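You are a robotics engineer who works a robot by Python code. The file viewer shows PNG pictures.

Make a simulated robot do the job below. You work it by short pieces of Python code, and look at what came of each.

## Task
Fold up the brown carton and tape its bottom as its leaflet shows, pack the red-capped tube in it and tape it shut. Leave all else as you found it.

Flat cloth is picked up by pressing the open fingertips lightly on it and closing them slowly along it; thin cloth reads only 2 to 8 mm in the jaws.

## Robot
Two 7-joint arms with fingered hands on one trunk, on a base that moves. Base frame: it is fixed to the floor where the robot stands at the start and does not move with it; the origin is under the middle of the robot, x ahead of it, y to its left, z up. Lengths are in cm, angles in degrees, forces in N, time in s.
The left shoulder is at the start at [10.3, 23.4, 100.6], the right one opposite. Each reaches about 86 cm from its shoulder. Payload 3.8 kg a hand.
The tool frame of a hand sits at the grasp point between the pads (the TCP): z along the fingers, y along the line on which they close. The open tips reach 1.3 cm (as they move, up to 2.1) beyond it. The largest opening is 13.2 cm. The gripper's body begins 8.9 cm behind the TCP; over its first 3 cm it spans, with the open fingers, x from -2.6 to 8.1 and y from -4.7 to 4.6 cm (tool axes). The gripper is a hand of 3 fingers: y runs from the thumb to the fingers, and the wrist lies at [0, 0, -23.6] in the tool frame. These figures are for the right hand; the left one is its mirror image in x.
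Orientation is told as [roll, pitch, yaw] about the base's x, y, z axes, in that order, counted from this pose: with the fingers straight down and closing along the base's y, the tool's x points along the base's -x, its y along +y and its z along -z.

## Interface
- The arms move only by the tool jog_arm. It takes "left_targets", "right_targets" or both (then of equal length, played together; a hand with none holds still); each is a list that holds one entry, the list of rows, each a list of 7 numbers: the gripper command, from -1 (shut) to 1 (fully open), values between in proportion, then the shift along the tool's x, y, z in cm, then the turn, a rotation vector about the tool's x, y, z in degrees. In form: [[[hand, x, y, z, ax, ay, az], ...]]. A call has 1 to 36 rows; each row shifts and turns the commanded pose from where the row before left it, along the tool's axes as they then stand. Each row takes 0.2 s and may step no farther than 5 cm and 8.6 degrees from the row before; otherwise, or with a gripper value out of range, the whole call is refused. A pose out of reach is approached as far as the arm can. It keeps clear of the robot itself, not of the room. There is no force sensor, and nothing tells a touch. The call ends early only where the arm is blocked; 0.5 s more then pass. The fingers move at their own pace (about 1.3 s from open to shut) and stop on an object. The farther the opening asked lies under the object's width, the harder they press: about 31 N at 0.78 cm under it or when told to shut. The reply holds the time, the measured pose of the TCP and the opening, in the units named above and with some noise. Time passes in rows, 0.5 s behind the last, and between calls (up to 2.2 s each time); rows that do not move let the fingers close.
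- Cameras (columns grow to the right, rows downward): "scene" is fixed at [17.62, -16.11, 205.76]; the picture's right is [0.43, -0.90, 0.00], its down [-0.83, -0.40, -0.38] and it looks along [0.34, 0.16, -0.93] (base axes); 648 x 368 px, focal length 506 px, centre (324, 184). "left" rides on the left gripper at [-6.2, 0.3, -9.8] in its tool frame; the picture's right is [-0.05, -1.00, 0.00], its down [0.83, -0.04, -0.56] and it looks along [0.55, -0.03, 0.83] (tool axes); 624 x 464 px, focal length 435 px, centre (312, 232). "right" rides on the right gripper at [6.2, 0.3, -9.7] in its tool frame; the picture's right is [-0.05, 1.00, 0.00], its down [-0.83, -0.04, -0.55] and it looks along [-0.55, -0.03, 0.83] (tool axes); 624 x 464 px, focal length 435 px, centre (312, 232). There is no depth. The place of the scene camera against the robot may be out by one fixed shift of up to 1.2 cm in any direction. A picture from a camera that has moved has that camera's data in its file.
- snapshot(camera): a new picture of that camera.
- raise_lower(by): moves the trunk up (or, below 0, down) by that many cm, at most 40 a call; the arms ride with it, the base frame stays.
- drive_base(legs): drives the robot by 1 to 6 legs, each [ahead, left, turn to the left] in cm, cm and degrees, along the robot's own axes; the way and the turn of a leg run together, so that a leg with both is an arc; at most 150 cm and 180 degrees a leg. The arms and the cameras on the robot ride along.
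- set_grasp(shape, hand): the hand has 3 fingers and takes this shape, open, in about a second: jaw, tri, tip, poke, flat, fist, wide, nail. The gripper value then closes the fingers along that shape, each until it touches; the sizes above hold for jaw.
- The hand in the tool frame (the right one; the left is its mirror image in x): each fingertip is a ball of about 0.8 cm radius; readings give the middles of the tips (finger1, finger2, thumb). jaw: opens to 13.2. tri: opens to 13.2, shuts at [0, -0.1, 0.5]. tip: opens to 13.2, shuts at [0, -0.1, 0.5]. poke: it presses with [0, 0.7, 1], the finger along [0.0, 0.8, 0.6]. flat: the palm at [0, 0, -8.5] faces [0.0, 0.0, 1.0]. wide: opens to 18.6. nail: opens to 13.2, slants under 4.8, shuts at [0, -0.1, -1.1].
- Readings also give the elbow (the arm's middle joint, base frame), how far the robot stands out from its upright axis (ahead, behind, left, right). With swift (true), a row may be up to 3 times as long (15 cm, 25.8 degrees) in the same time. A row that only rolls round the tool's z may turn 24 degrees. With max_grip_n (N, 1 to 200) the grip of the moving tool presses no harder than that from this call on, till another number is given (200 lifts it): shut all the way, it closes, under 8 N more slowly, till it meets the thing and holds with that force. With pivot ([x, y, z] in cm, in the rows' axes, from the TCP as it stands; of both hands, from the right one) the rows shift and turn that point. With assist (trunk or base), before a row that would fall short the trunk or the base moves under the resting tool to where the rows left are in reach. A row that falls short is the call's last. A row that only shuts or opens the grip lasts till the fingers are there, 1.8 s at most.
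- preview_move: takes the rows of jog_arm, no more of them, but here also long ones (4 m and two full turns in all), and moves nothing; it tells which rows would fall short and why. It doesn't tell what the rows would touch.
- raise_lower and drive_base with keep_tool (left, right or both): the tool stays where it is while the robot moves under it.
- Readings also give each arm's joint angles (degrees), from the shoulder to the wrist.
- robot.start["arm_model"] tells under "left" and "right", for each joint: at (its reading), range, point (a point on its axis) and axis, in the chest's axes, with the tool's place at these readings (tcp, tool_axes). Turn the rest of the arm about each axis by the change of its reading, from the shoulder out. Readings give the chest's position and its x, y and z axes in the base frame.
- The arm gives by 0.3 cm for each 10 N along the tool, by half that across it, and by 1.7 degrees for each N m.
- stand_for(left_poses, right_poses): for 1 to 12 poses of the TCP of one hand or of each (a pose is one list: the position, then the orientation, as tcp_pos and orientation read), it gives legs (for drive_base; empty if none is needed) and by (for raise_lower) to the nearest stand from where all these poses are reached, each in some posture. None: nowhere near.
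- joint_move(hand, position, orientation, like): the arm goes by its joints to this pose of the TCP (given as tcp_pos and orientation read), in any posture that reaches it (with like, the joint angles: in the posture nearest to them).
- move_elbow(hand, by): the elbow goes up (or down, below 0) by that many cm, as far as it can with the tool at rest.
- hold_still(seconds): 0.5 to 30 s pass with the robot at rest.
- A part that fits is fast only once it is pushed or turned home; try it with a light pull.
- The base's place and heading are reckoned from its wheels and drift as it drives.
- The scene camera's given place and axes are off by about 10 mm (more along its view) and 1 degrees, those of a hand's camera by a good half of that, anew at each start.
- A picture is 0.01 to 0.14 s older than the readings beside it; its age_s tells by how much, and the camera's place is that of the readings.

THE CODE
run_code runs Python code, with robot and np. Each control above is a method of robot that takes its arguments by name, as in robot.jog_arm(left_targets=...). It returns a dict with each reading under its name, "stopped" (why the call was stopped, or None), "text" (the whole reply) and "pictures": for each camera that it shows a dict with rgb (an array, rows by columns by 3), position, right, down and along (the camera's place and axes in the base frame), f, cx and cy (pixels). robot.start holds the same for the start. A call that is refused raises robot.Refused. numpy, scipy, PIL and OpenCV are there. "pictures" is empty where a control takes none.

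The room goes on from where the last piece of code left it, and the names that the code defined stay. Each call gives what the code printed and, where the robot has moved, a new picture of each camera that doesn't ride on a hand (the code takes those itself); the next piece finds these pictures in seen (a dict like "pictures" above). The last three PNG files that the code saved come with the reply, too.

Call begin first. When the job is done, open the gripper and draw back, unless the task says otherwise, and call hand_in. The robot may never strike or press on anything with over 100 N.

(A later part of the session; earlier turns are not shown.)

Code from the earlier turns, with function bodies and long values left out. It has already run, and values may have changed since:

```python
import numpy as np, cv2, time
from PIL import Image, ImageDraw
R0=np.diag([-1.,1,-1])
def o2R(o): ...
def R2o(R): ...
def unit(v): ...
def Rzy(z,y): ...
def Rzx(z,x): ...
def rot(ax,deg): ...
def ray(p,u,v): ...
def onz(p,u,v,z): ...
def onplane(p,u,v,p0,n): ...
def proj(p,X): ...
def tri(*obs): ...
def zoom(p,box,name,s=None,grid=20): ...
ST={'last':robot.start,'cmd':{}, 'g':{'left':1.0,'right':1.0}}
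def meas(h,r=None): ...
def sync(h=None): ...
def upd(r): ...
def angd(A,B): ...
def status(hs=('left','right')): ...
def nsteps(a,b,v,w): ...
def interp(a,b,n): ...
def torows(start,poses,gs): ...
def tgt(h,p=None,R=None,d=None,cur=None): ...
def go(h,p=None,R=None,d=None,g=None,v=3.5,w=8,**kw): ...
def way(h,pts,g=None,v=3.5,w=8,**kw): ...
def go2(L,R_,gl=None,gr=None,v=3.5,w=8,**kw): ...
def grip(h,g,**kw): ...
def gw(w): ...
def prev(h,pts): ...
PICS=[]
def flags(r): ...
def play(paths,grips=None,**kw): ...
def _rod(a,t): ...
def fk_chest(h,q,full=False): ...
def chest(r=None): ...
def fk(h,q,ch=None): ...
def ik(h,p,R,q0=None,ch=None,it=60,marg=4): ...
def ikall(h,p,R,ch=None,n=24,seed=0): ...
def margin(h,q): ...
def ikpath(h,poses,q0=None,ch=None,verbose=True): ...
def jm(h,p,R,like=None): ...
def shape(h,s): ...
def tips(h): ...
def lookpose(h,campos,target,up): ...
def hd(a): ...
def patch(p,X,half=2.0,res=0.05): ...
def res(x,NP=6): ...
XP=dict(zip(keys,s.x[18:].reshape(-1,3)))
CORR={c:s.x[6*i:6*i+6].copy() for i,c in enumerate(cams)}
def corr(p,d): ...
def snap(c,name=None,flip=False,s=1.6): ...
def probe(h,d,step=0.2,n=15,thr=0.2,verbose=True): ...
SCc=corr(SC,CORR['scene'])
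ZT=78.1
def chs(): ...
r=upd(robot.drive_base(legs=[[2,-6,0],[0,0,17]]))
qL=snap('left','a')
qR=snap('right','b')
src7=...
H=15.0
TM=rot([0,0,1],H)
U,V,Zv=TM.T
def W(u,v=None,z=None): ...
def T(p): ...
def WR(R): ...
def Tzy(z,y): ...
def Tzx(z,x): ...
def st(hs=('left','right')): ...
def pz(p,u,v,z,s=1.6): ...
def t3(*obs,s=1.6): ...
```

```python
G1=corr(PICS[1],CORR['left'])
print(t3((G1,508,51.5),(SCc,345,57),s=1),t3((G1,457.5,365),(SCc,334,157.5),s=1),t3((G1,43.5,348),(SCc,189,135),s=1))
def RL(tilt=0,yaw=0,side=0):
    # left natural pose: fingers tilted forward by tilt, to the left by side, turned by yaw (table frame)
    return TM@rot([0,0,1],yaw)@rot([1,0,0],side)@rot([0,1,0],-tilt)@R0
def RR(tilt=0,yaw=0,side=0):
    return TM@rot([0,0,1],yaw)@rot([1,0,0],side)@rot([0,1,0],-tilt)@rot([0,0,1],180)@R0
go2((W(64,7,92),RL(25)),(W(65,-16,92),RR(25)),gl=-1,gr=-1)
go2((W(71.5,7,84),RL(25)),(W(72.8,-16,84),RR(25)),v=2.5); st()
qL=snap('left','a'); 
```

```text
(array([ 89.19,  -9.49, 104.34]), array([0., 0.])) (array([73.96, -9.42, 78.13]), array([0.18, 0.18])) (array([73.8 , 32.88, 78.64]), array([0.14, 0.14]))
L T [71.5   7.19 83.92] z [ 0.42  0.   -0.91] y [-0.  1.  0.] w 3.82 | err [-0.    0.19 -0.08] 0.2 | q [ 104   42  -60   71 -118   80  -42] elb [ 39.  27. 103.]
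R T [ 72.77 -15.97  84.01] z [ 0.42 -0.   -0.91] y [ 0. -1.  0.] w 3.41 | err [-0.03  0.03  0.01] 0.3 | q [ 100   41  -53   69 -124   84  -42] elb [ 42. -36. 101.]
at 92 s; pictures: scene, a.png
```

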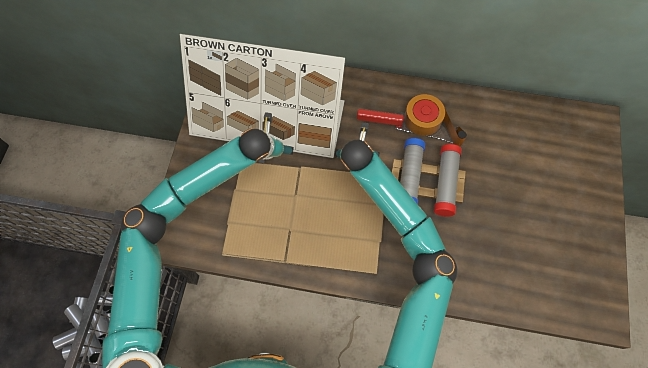

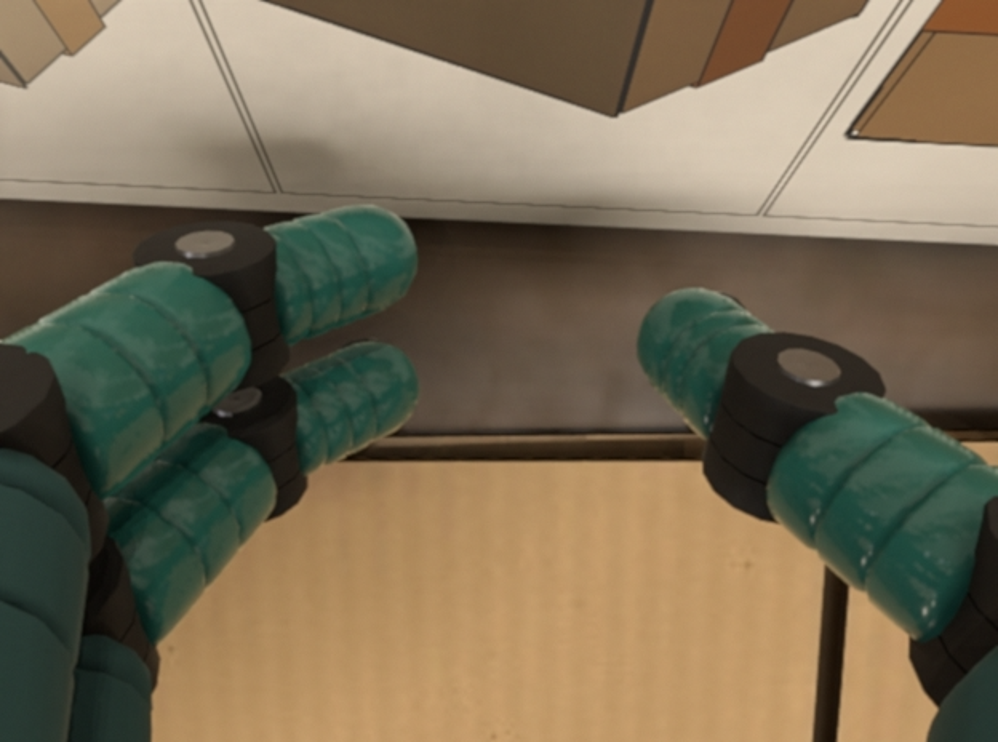

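```python
upd(robot.hold_still(seconds=1.5)); st(); print(ST['last']['left_fingertips'],ST['last']['right_fingertips'])
print(T(tips('left')),T(tips('right')))
```

```text
L T [71.52  7.17 83.89] z [ 0.42  0.   -0.91] y [-0.  1.  0.] w 0.0 | err [ 0.02  0.17 -0.11] 0.3 | q [ 104   42  -60   71 -119   80  -42] elb [ 39.  27. 102.]
R T [ 72.75 -15.97  84.04] z [ 0.42  0.   -0.91] y [ 0. -1.  0.] w 0.01 | err [-0.05  0.03  0.04] 0.0 | q [ 100   41  -53   70 -124   84  -42] elb [ 42. -36. 101.]
[[-1.21, -0.14, 0.29], [1.28, -0.25, 0.21], [-0.05, 0.04, -0.05]] [[1.25, -0.18, 0.28], [-1.2, -0.06, 0.3], [0.05, -0.11, 0.0]]
[[72.74  7.04 84.14]
 [70.45  6.92 83.16]
 [71.55  7.21 83.96]] [[ 74.01 -15.79  84.31]
 [ 71.79 -15.91  83.26]
 [ 72.8  -15.86  84.06]]
at 94 s; pictures: scene
```

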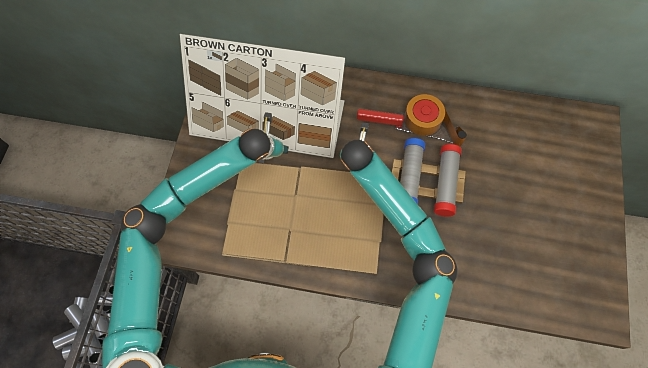

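```python
go2((W(71.4,6.9,79.9),None),(W(72.8,-16,79.9),None),v=1.0); st()
go2((W(65.3,6.9,79.9),None),(W(65.4,-16,79.9),None),v=0.6); st()
go2((W(66.3,6.9,80.2),None),(W(66.4,-16,80.2),None),v=1)
go2((W(62,8,92),None),(W(62,-18,92),None),v=3)
go2((W(50,14,102),RL(35)),(W(50,-24,102),RR(35)),gl=1,gr=1); upd(robot.hold_still(seconds=2))
qL=snap('left','a'); qR=snap('right','b')
```

```text
L T [71.37  6.85 80.11] z [ 0.42  0.   -0.91] y [-0.  1.  0.] w 0.0 | err [-0.03 -0.05  0.21] 0.3 | q [ 101   42  -61   71 -121   77  -41] elb [ 39.  27. 100.]
R T [ 72.87 -16.15  79.76] z [ 0.42  0.   -0.91] y [ 0. -1.  0.] w 0.01 | err [ 0.07 -0.15 -0.14] 0.0 | q [  98   40  -54   69 -126   81  -41] elb [ 41. -37.  98.]
L T [65.29  7.   80.04] z [ 0.42  0.   -0.91] y [-0.  1.  0.] w 0.0 | err [-0.01  0.1   0.14] 0.1 | q [  98   48  -61   90 -122   82  -30] elb [ 38.  31. 100.]
R T [ 65.36 -16.14  79.8 ] z [ 0.42  0.   -0.91] y [ 0. -1.  0.] w 0.01 | err [-0.04 -0.14 -0.1 ] 0.0 | q [  92   47  -54   92 -127   88  -28] elb [ 39. -41.  97.]
at 107 s; pictures: scene, a.png, b.png
```

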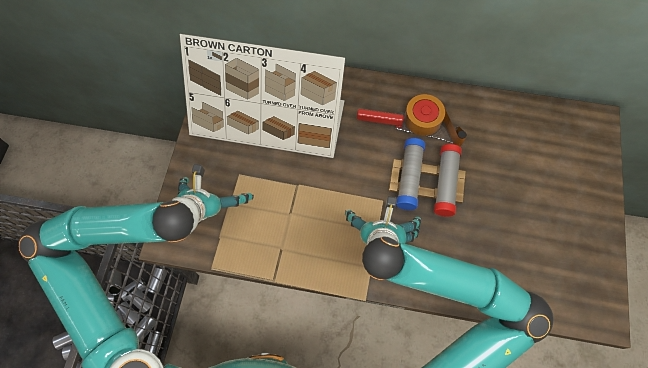

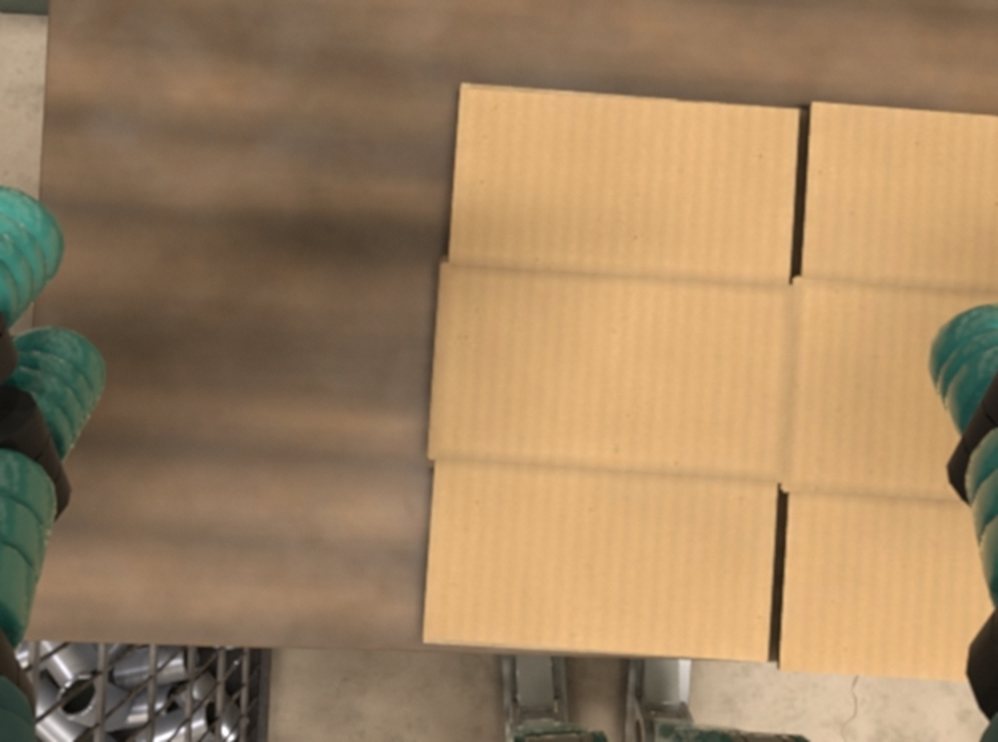

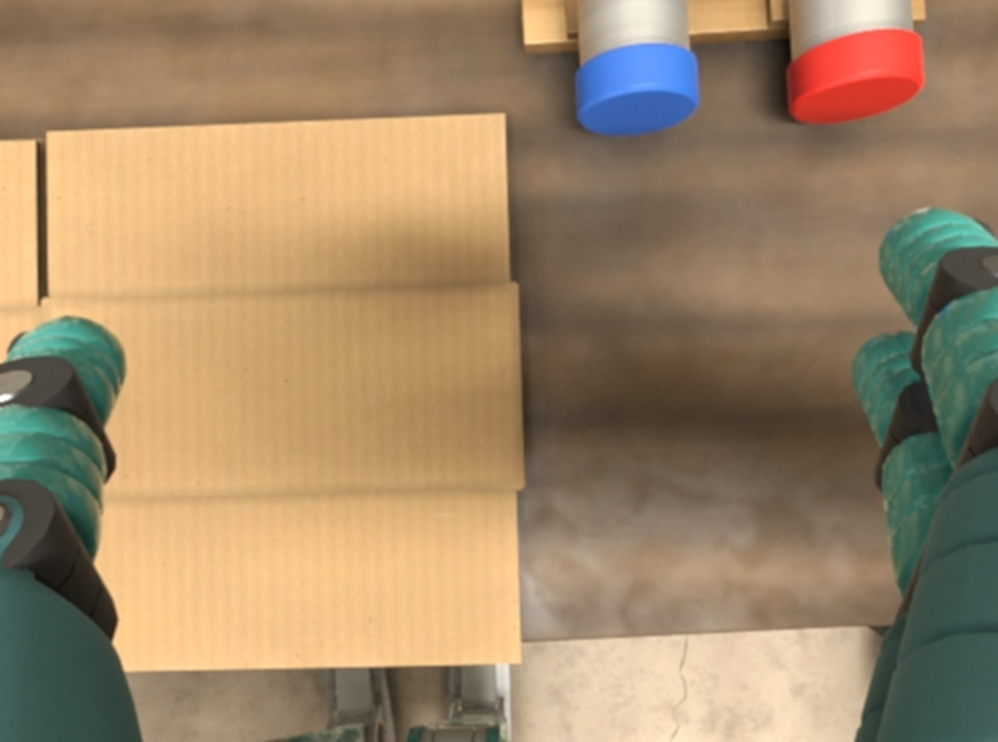

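```python
A1,A2=pz(qL,441,263,78.8),pz(qL,428,459,78.8); C1,C2=pz(qR,518,282,79.55),pz(qR,524,488,79.55)
print(A1,A2,C1,C2)
Am=(A1+A2)/2; Cm=(C1+C2)/2; print(Am,Cm,np.linalg.norm(Am-Cm)); ang=np.degrees(np.arctan2(-(Am-Cm)[0],(Am-Cm)[1])); print(ang)
grip('right',gw(4.4)); upd(robot.hold_still(seconds=2)); print(ST['last']['right_fingertips'],ST['last']['right_width'],ST['last']['left_fingertips'])
```

```text
[55.31 16.52 78.8 ] [45.83 16.77 78.8 ] [ 54.87 -24.61  79.55] [ 44.69 -24.31  79.55]
[50.57 16.64 78.8 ] [ 49.78 -24.46  79.55] 41.11270630644053
-1.0899517981710973
[[1.15, 2.92, 0.48], [-1.21, 2.97, 0.52], [0.02, -3.13, 0.41]] 4.37 [[-1.15, 7.48, 0.47], [1.26, 7.43, 0.47], [-0.05, -7.52, 0.43]]
at 111 s; pictures: scene
```

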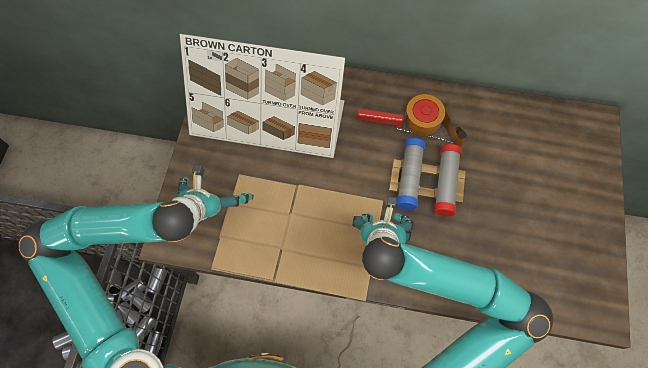

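```python
def attip(X,R,t): return W(X)-R@np.array(t,float)
Rr=RR(45,90-1.1)@rot([0,0,1],-11.4); mR=np.array([-0.6,-0.08,0.465])
Rl=RL(20,-1.1,4); mL=np.array([-0.05,-7.52,0.43])
pl=attip([50.5,Am[1]+1.2,83],Rl,mL); pr=attip([49.8,Cm[1]-1.6,83],Rr,mR)
ikpath('left',[(pl,Rl)]); ikpath('right',[(pr,Rr)])
go2((pl+[0,0,6],Rl),(pr+[0,0,6],Rr)); go2((pl,Rl),(pr,Rr),v=2); st(); print(T(tips('left')),T(tips('right')))
qL=snap('left','a'); qR=snap('right','b')
```

```text
[  82   88  -50  123 -106   80  -35] 0.0 0.0 elb [ 10.  51. 107.]
[  70   89  -48  106  -50   56 -168] 0.0 0.1 elb [ 39. -50. 105.]
L T [50.48 25.33 83.89] z [ 0.35  0.06 -0.94] y [0.02 1.   0.07] w 13.14 | err [ 0.03  0.01 -0.02] 0.2 | q [  80   87  -48  124 -107   81  -35] elb [ 23.  47. 106.]
R T [ 49.88 -25.97  83.53] z [ 0.01  0.71 -0.71] y [0.98 0.12 0.14] w 4.35 | err [ 0.12 -0.02 -0.23] 0.2 | q [  62   86  -38  106  -55   60 -165] elb [ 24. -59. 103.]
[[51.86 32.77 84.35]
 [49.6  32.82 83.52]
 [50.53 17.85 83.  ]] [[ 52.54 -24.48  84.39]
 [ 53.02 -26.08  82.73]
 [ 46.8  -26.05  82.82]]
at 115 s; pictures: scene, a.png, b.png
```

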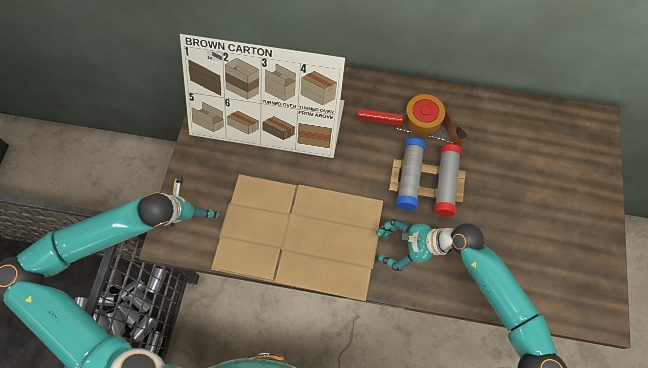

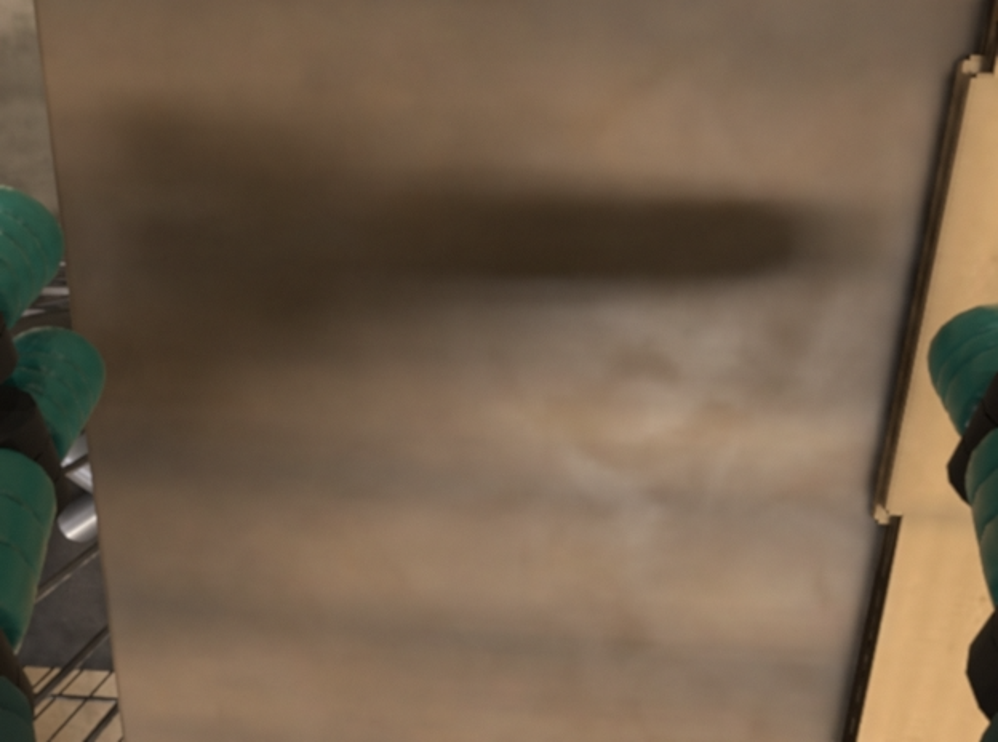

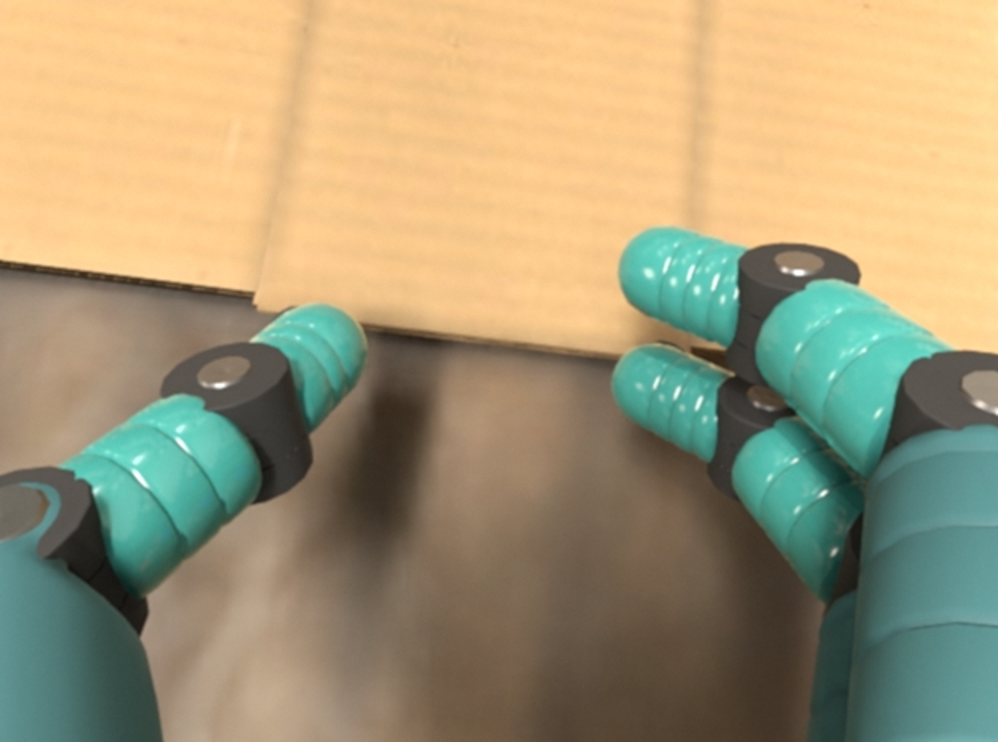

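```python
print(pz(qL,962,62,78.6),pz(qL,876,512,78.6),pz(qR,256,305,79.5),pz(qR,600,354,79.5))
pl=attip([50.5,Am[1]+1.1,79.0],Rl,mL); pr=attip([49.8,Cm[1]-2.0,79.25],Rr,mR)
go2((pl,Rl),(pr,Rr),v=0.8); st(); print(T(tips('left')),T(tips('right')))
go('right',d=V*1.2,v=0.3); st(); print(T(tips('left')),T(tips('right')))
qL=snap('left','a'); qR=snap('right','b')
```

```text
[55.6  16.65 78.6 ] [45.72 16.89 78.6 ] [ 44.58 -24.51  79.5 ] [ 52.58 -24.9   79.5 ]
L T [50.38 25.27 79.99] z [ 0.35  0.06 -0.94] y [0.02 1.   0.07] w 13.14 | err [-0.07  0.05  0.08] 0.2 | q [  76   85  -50  123 -112   77  -34] elb [ 23.  47. 105.]
R T [ 49.59 -26.4   79.87] z [ 0.01  0.71 -0.71] y [0.98 0.12 0.14] w 4.35 | err [-0.18 -0.05 -0.14] 0.2 | q [  59   84  -39  104  -57   58 -168] elb [ 24. -58. 101.]
[[51.76 32.71 80.45]
 [49.5  32.76 79.62]
 [50.43 17.79 79.1 ]] [[ 52.25 -24.91  80.73]
 [ 52.73 -26.51  79.07]
 [ 46.51 -26.48  79.16]]
L T [50.37 25.25 80.02] z [ 0.35  0.06 -0.94] y [0.02 1.   0.07] w 13.14 | err [-0.08  0.03  0.11] 0.2 | q [  76   85  -50  123 -112   77  -34] elb [ 23.  46. 104.]
R T [ 49.72 -25.27  79.93] z [ 0.01  0.71 -0.71] y [0.98 0.12 0.14] w 4.35 | err [-0.04 -0.11 -0.08] 0.2 | q [  60   82  -39  105  -58   58 -166] elb [ 25. -58. 101.]
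[[51.75 32.69 80.49]
 [49.49 32.74 79.66]
 [50.43 17.78 79.12]] [[ 52.39 -23.78  80.79]
 [ 52.87 -25.39  79.13]
 [ 46.65 -25.34  79.22]]
at 118 s; pictures: scene, a.png, b.png
```

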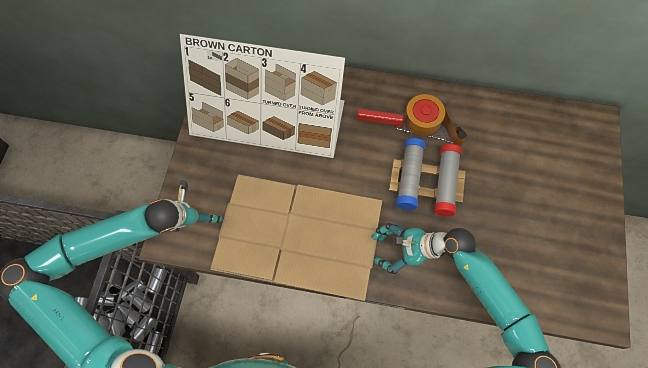

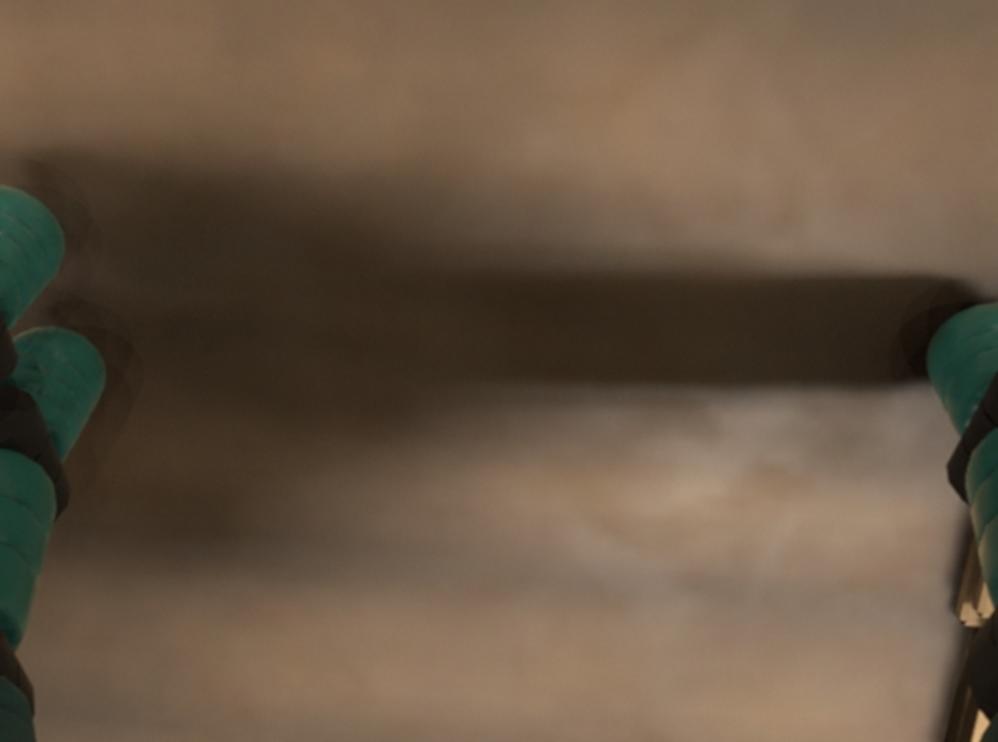

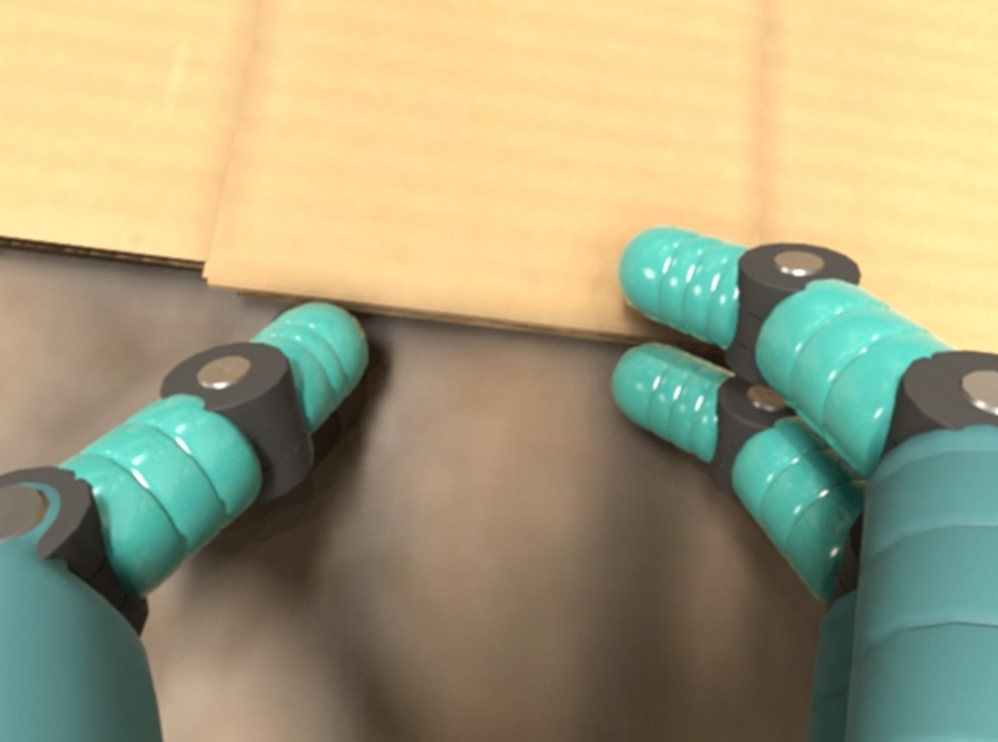

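```python
go('left',d=[0,0,-0.15]); go('right',d=[0,0,-0.15])
def cornerpos(q,box=(585,360,624,400)):
    a=q['rgb'][box[1]:box[3],box[0]:box[2]].astype(float).sum(2); m=a>0.75*a.max(); yy,xx=np.nonzero(m); return xx.min()+box[0],(xx.mean()+box[0]).round(1),yy.mean().round(1)
for i in range(4):
    go('right',d=V*0.15); qL=snap('left')
    print(i,cornerpos(qL),'Lerr',T(meas('left')[0]-ST['cmd']['left'][0]),'Rerr',T(meas('right')[0]-ST['cmd']['right'][0]),ST['last']['left_fingertips'][2])
qL=snap('left','a'); qR=snap('right','b')
```

```text
0 (np.int64(585), np.float64(600.4), np.float64(23.8)) Lerr [0.07 0.   0.07] Rerr [-0.01 -0.14 -0.03] [-0.05, -7.52, 0.43]
1 (np.int64(593), np.float64(607.4), np.float64(19.6)) Lerr [0.08 0.03 0.08] Rerr [0.07 0.01 0.04] [-0.05, -7.52, 0.43]
2 (np.int64(588), np.float64(607.2), np.float64(17.6)) Lerr [0.08 0.03 0.1 ] Rerr [-0.07 -0.    0.04] [-0.01, -7.37, 0.47]
3 (np.int64(589), np.float64(606.4), np.float64(17.5)) Lerr [0.08 0.07 0.09] Rerr [-0.08 -0.1   0.02] [-0.01, -7.37, 0.47]
at 121 s; pictures: scene, a.png, b.png
```

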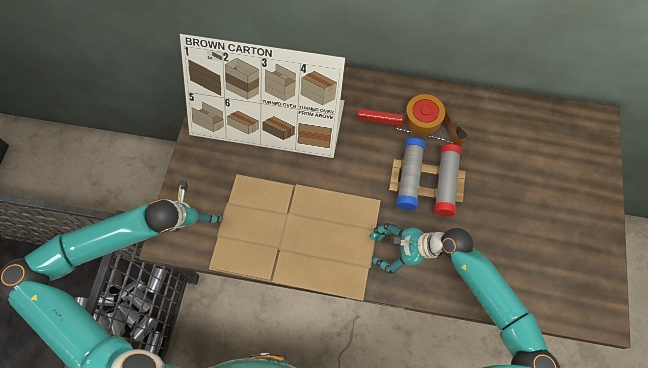

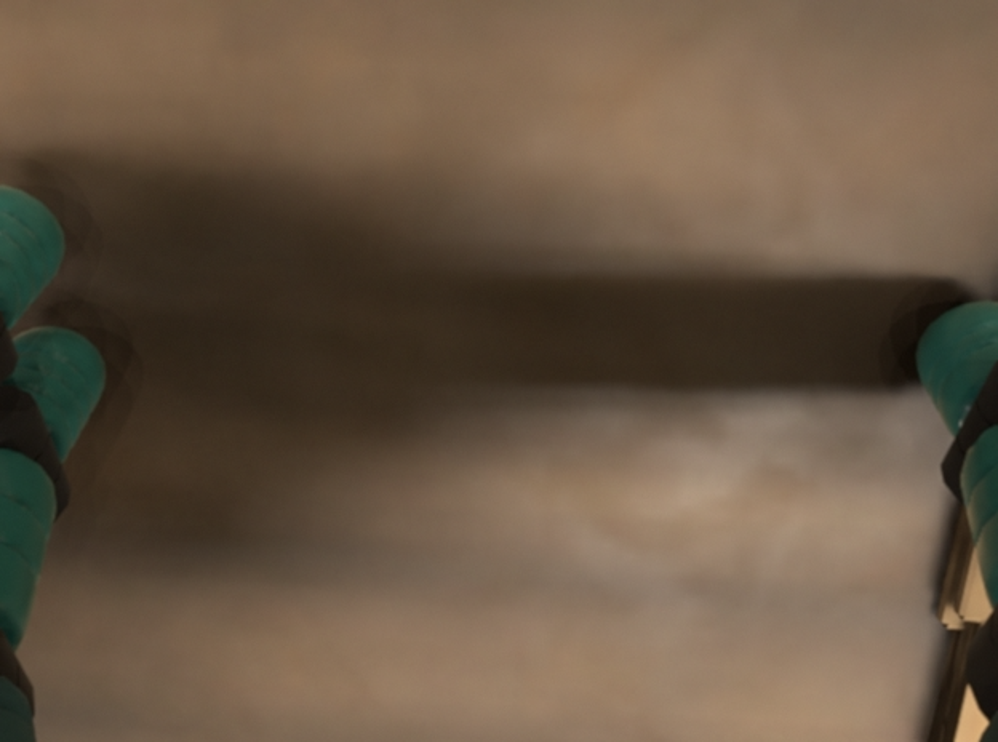

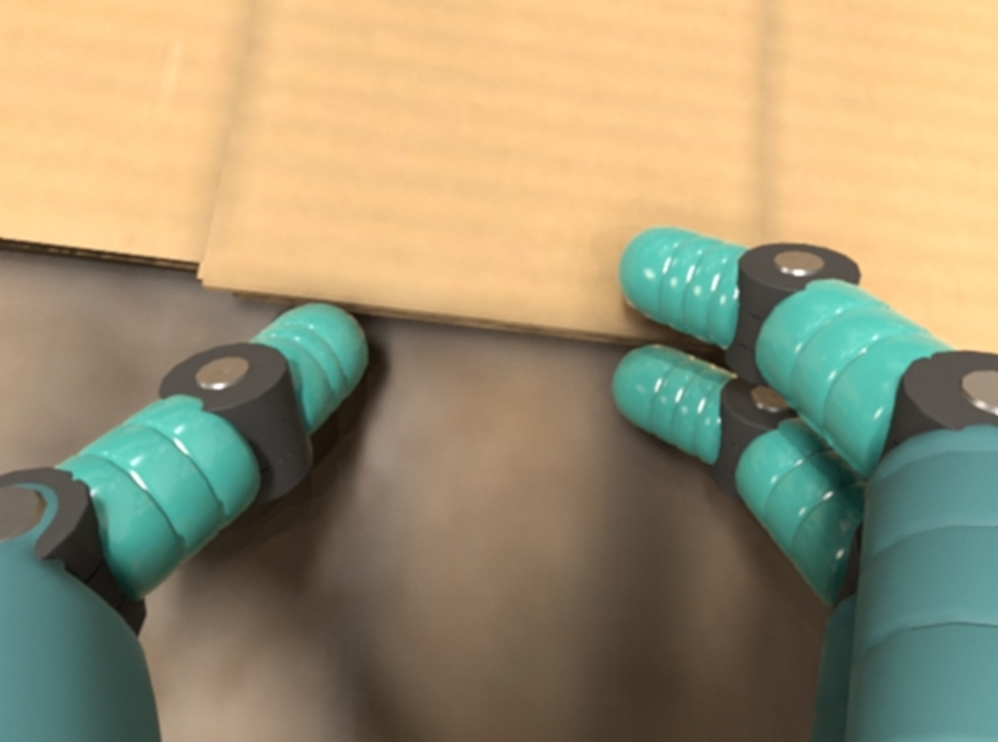

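```python
P0=ST['cmd']['right'][0].copy(); Wd=17.1; th0=2.2
def arcp(th): return P0+W([0,Wd*(np.cos(np.radians(th0))-np.cos(np.radians(th))),Wd*(np.sin(np.radians(th))-np.sin(np.radians(th0)))])
for a,b in [(2.2,10),(10,18)]:
    play({'right':[(arcp(t),Rr) for t in np.linspace(a,b,9)[1:]]}); st(); print(ST['last']['left_fingertips'][2],ST['last']['right_fingertips'])
qL=snap('left','a'); qR=snap('right','b')
```

```text
L T [50.38 25.59 79.82] z [ 0.35  0.06 -0.94] y [0.02 1.   0.07] w 13.15 | err [-0.07  0.37  0.06] 0.3 | q [  75   85  -50  123 -113   77  -34] elb [ 23.  47. 104.]
R T [ 49.84 -24.6   82.12] z [ 0.02  0.7  -0.71] y [0.98 0.11 0.14] w 4.4 | err [ 0.08 -0.29 -0.05] 0.5 | q [  63   83  -38  106  -59   58 -162] elb [ 25. -58. 102.]
[-0.01, -7.37, 0.47] [[1.15, 2.92, 0.48], [-1.18, 2.95, 0.53], [0.02, -3.13, 0.41]]
L T [50.47 25.65 79.83] z [ 0.35  0.06 -0.94] y [0.02 1.   0.07] w 13.15 | err [0.02 0.43 0.07] 0.3 | q [  75   85  -50  123 -113   77  -34] elb [ 23.  47. 104.]
R T [ 49.9  -24.08  84.38] z [ 0.01  0.7  -0.71] y [0.98 0.12 0.14] w 4.47 | err [ 0.13 -0.35 -0.1 ] 0.5 | q [  66   84  -39  108  -58   59 -160] elb [ 26. -58. 103.]
[-0.01, -7.37, 0.47] [[1.15, 2.92, 0.48], [-1.18, 2.95, 0.53], [0.02, -3.13, 0.41]]
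at 126 s; pictures: scene, a.png, b.png
```

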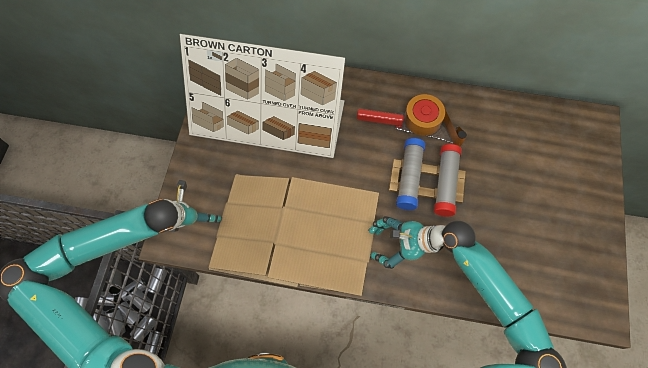

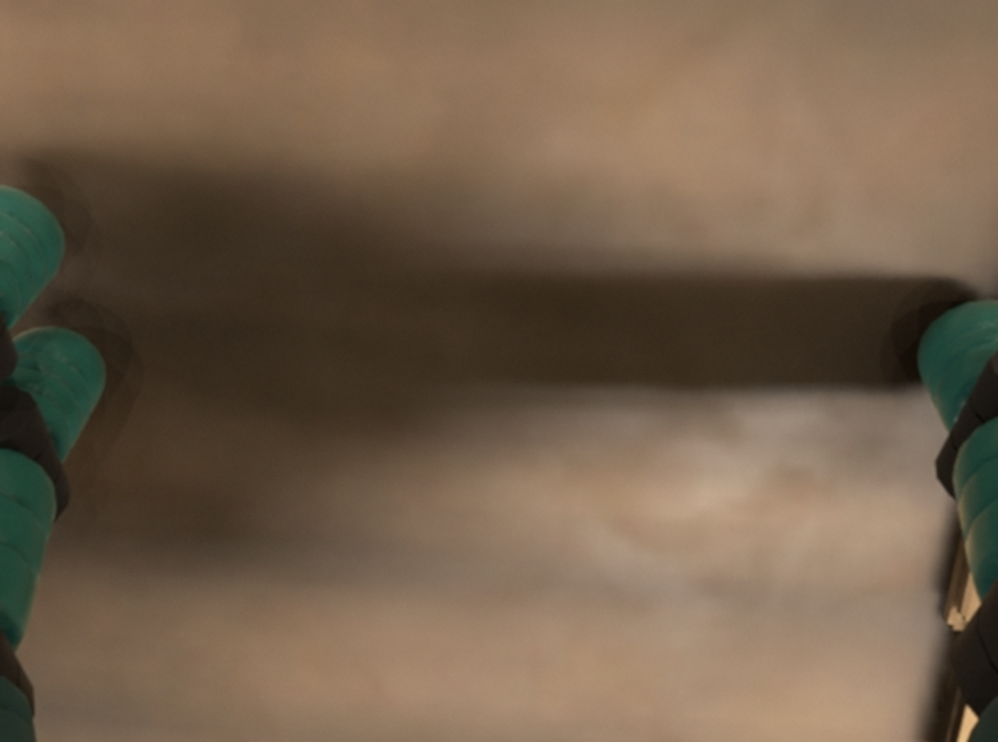

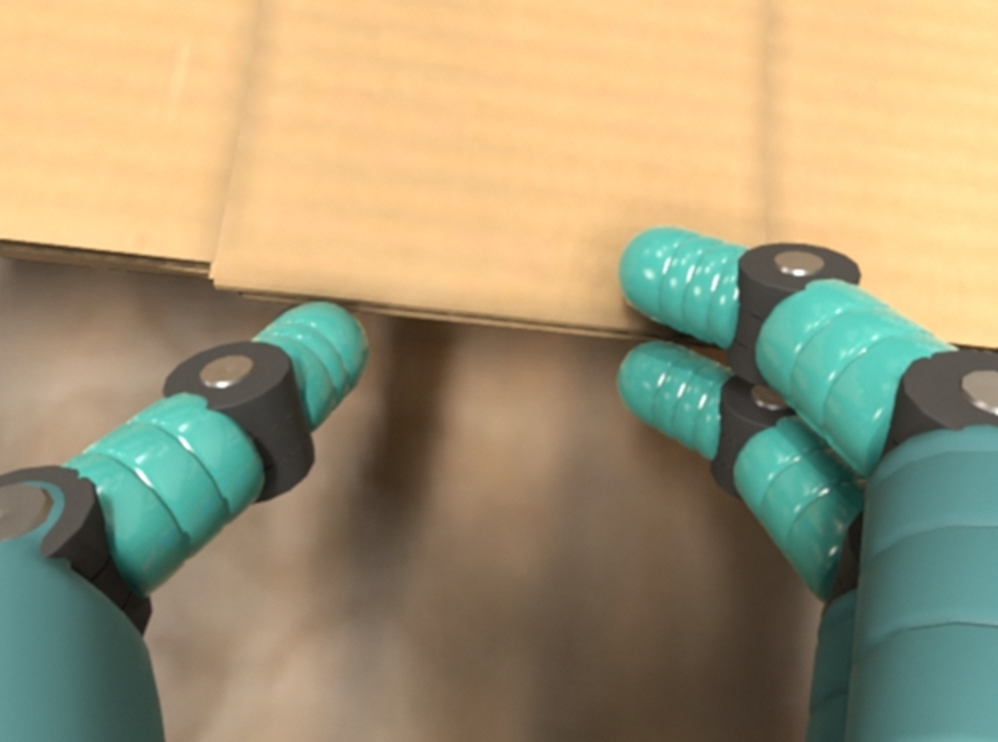

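```python
src8=r'''
LL,WW,HH,FF=23.8,17.2,10.1,8.35
def carton(o,R,th=90,fb=(0,0,0,0),ft=(0,0,0,0)):
    # local: x along long panel A->B, y toward the inside, z along the sleeve; table-frame origin o at corner A, mid height
    c,s=np.cos(np.radians(th)),np.sin(np.radians(th))
    C=[np.array([0,0,0.]),np.array([LL,0,0]),np.array([LL+WW*c,WW*s,0]),np.array([WW*c,WW*s,0])]
    segs=[]; ez=np.array([0,0,1.])
    for i in range(4):
        a,b=C[i],C[(i+1)%4]; e=unit(b-a); n=np.cross(ez,e)
        segs.append((a-ez*HH/2,a+ez*HH/2))
        for sg,f in ((-1,fb),(1,ft)):
            h=ez*sg*HH/2; segs.append((a+h,b+h))
            if f[i] is None: continue
            d=(ez*sg*np.cos(np.radians(f[i]))+n*np.sin(np.radians(f[i])))*FF
            a2,b2=a+h+e*0.35,b+h-e*0.35
            segs+=[(a2,a2+d),(a2+d,b2+d),(b2+d,b2)]
    return [(np.array(o)+R@a,np.array(o)+R@b) for a,b in segs]
def overlay(p,segs,name,box=None,s=None,pts=(),col=(255,0,0)):
    im=Image.fromarray(p['rgb']); box=box or (0,0,im.width,im.height); x0,y0,x1,y1=box
    if s is None: s=min(1000/(x1-x0),800/(y1-y0))
    im=im.crop(box).resize((int((x1-x0)*s),int((y1-y0)*s)),Image.BICUBIC); d=ImageDraw.Draw(im)
    for a,b in segs:
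        P=np.linspace(W(a),W(b),9); P=P[(P-p['position'])@p['along']>1]
        if len(P)>1: d.line([tuple(x) for x in (proj(p,P)-[x0,y0])*s],fill=col,width=1)
    for x in pts:
        u,v=(proj(p,W(x))-[x0,y0])*s; d.ellipse([u-3,v-3,u+3,v+3],outline=(0,255,0))
    im.save(name)
'''
open('h8.py','w').write(src8); exec(src8)
S=snap('scene')
Rc=rot([0,0,1],-1.1)@np.column_stack([[0,-1,0],[0,0,1],[-1,0,0]])
overlay(S,carton([50.4,17.4,78.4],Rc,17),'a.png',(195,160,425,315))
```

```text
at 126 s; pictures: a.png
```

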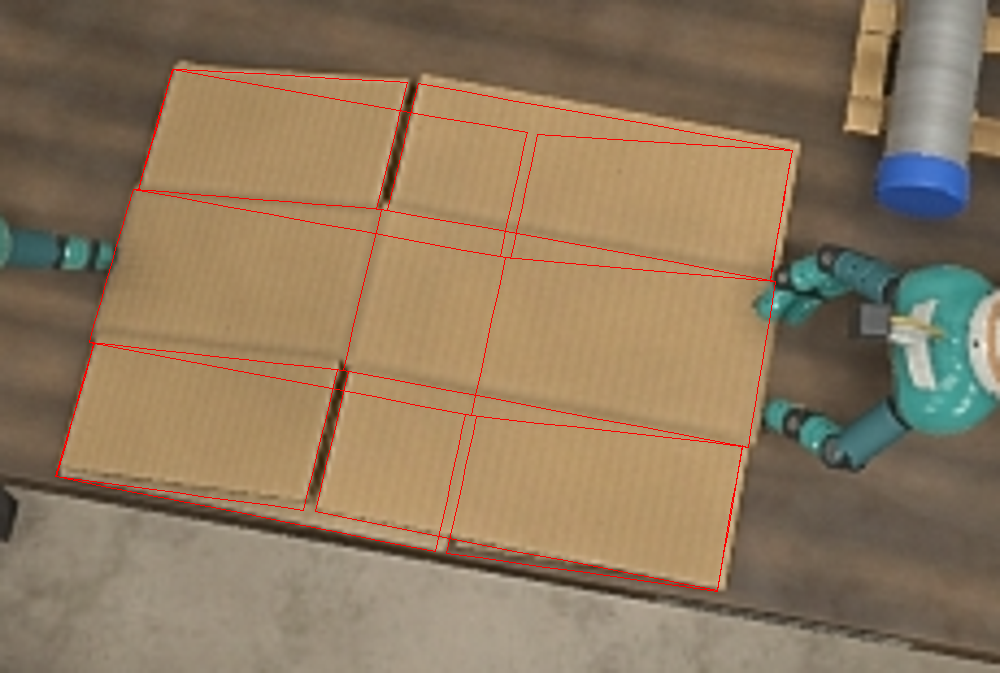

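```python
def arcp(th,dr=0): return P0+W([0,Wd*np.cos(np.radians(th0))-(Wd+dr)*np.cos(np.radians(th)),(Wd+dr)*np.sin(np.radians(th))-Wd*np.sin(np.radians(th0))])
def errs(): print('Lerr',T(meas('left')[0]-ST['cmd']['left'][0]),'Rerr',T(meas('right')[0]-ST['cmd']['right'][0]),ST['last']['left_fingertips'][2],ST['last']['right_fingertips'])
for (a,ra),(b,rb) in [((18,0),(26,0.3)),((26,0.3),(35,0.4)),((35,0.4),(45,0.4))]:
    play({'right':[(arcp(t,r_),Rr) for t,r_ in zip(np.linspace(a,b,7)[1:],np.linspace(ra,rb,7)[1:])]}); errs()
qR=snap('right','b'); S=snap('scene'); overlay(S,carton([50.6,17.4,78.4],Rc,44),'a.png',(195,140,425,315))
```

```text
Lerr [0.05 0.26 0.11] Rerr [-0.02 -0.02 -0.16] [0.03, -7.59, 0.38] [[1.15, 2.92, 0.48], [-1.18, 2.95, 0.53], [0.02, -3.13, 0.41]]
Lerr [0.05 0.22 0.1 ] Rerr [-0.05 -0.13 -0.12] [0.03, -7.59, 0.38] [[1.15, 2.92, 0.48], [-1.18, 2.94, 0.48], [0.02, -3.13, 0.41]]
Lerr [ 0.06  0.15 -0.  ] Rerr [ 0.09 -0.03 -0.  ] [0.05, -7.41, 0.47] [[1.15, 2.92, 0.48], [-1.17, 2.84, 0.54], [-0.03, -3.26, 0.48]]
at 131 s; pictures: scene, b.png, a.png
```

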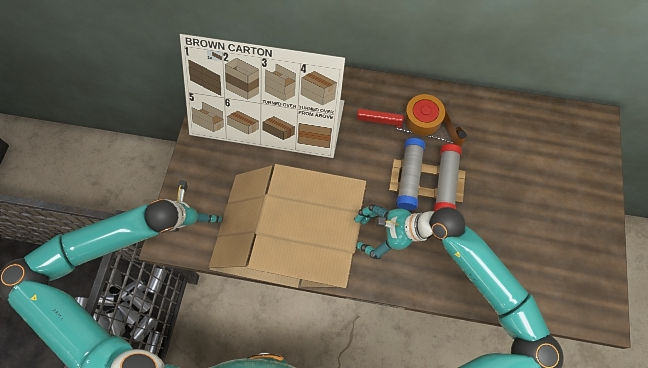

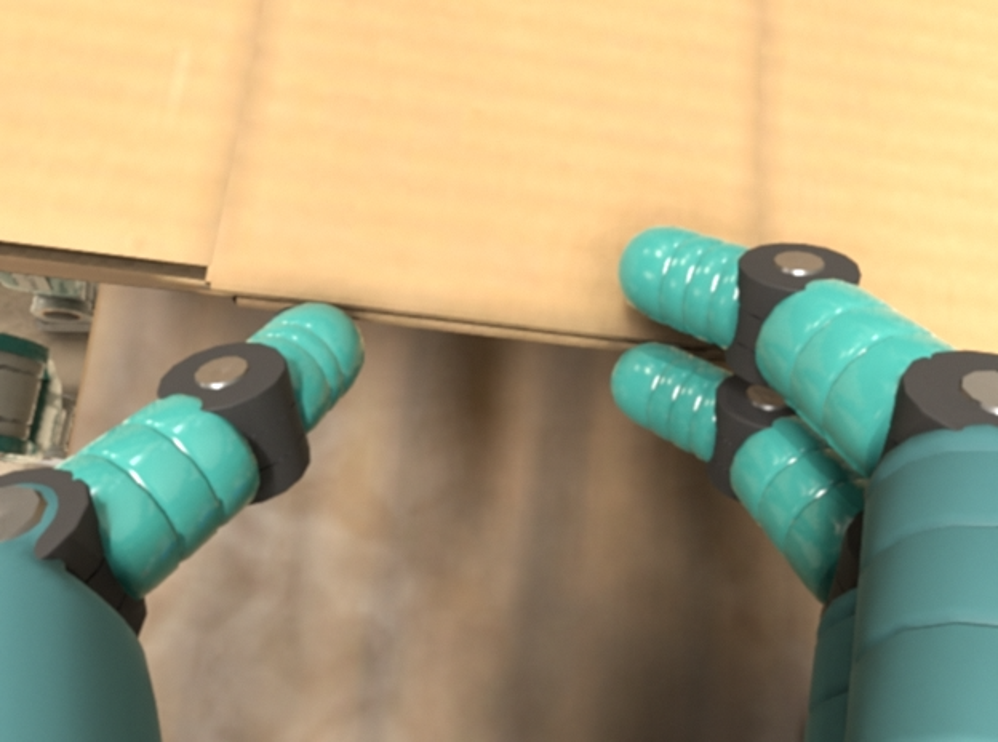

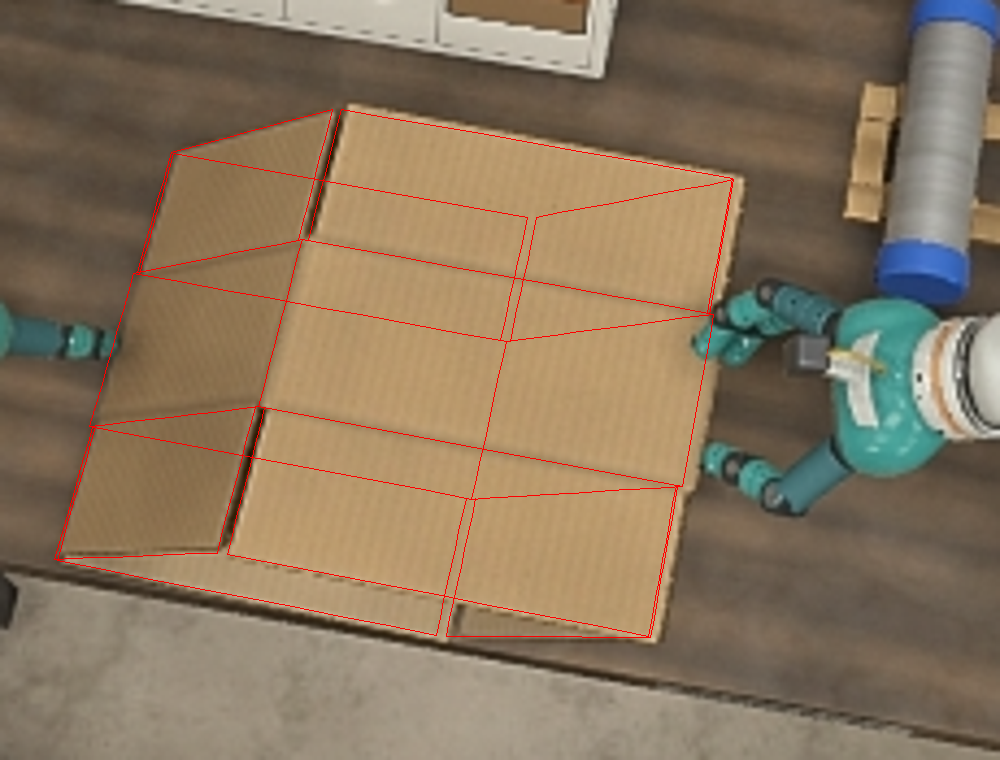

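```python
for (a,ra),(b,rb) in [((45,0.4),(57,0.4)),((57,0.4),(69,0.4)),((69,0.4),(80,0.4))]:
    play({'right':[(arcp(t,r_),Rr) for t,r_ in zip(np.linspace(a,b,7)[1:],np.linspace(ra,rb,7)[1:])]}); errs()
st(); qR=snap('right','b'); S=snap('scene'); overlay(S,carton([50.6,17.2,78.4],Rc,79),'a.png',(175,140,425,315))
```

```text
Lerr [ 0.07  0.11 -0.  ] Rerr [-0.09 -0.15  0.04] [0.03, -7.43, 0.5] [[1.15, 2.92, 0.48], [-1.27, 3.13, 0.49], [-0.06, -3.07, 0.45]]
Lerr [ 0.07  0.17 -0.01] Rerr [-0.18 -0.22  0.15] [0.01, -7.46, 0.37] [[1.15, 2.92, 0.48], [-1.27, 2.9, 0.55], [-0.06, -3.07, 0.45]]
Lerr [ 0.06  0.12 -0.  ] Rerr [-0.13  0.04  0.1 ] [0.03, -7.43, 0.47] [[1.15, 2.92, 0.48], [-1.2, 2.99, 0.57], [-0.06, -3.07, 0.45]]
L T [50.51 25.34 79.76] z [ 0.35  0.06 -0.94] y [0.02 1.   0.07] w 13.14 | err [ 0.06  0.12 -0.  ] 0.4 | q [  75   85  -50  123 -113   77  -34] elb [ 23.  47. 105.]
R T [ 49.63 -10.47  96.53] z [ 0.02  0.71 -0.71] y [0.98 0.12 0.14] w 4.48 | err [-0.13  0.04  0.1 ] 0.3 | q [  92   71  -43  111  -68   65 -128] elb [ 34. -52. 105.]
at 136 s; pictures: scene, b.png, a.png
```

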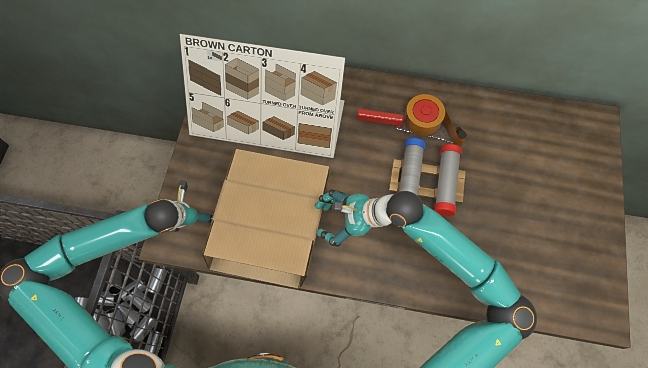

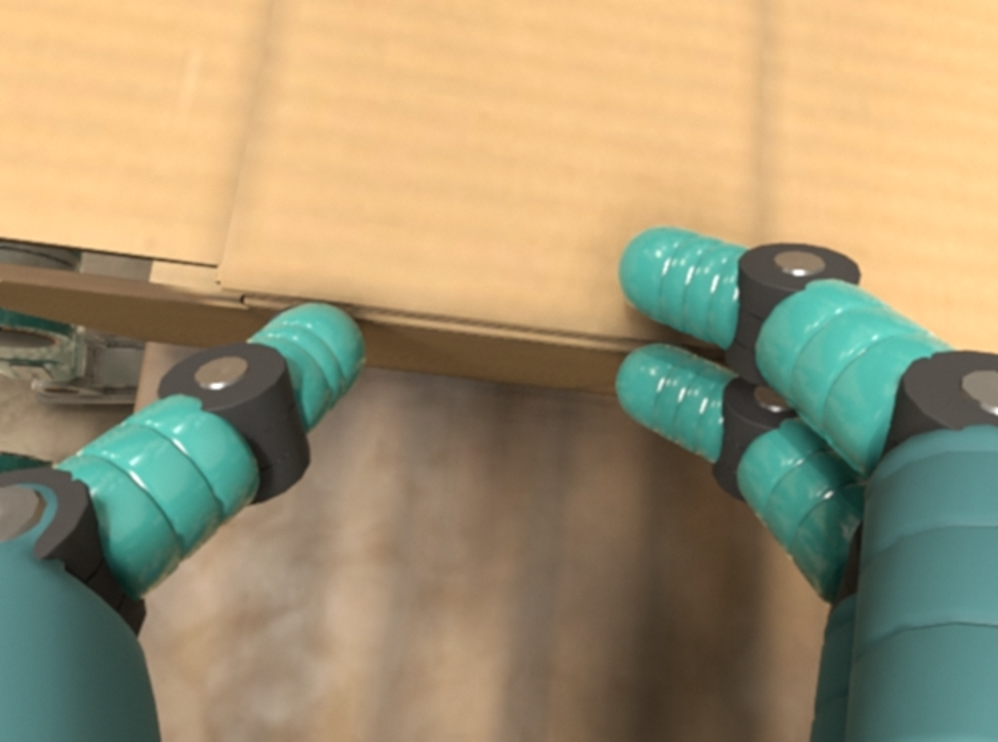

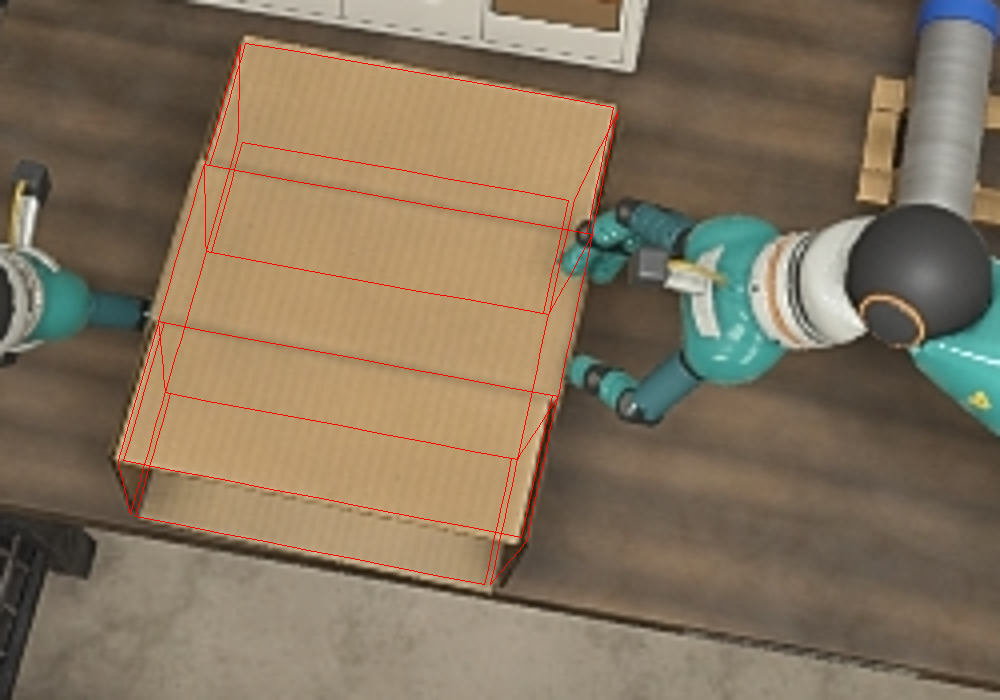

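```python
play({'right':[(arcp(t,r_),Rr) for t,r_ in zip(np.linspace(80,58,12)[1:],np.linspace(0.4,1.0,12)[1:])]}); errs()
upd(robot.hold_still(seconds=1))
qR=snap('right','b'); S=snap('scene'); overlay(S,carton([50.6,17.2,78.4],Rc,58),'a.png',(175,140,425,315))
```

```text
Lerr [-0.03  0.1  -0.01] Rerr [-0.   -0.16 -0.1 ] [0.06, -7.62, 0.36] [[1.15, 2.92, 0.48], [-1.19, 2.92, 0.51], [-0.06, -3.07, 0.45]]
at 139 s; pictures: scene, b.png, a.png
```

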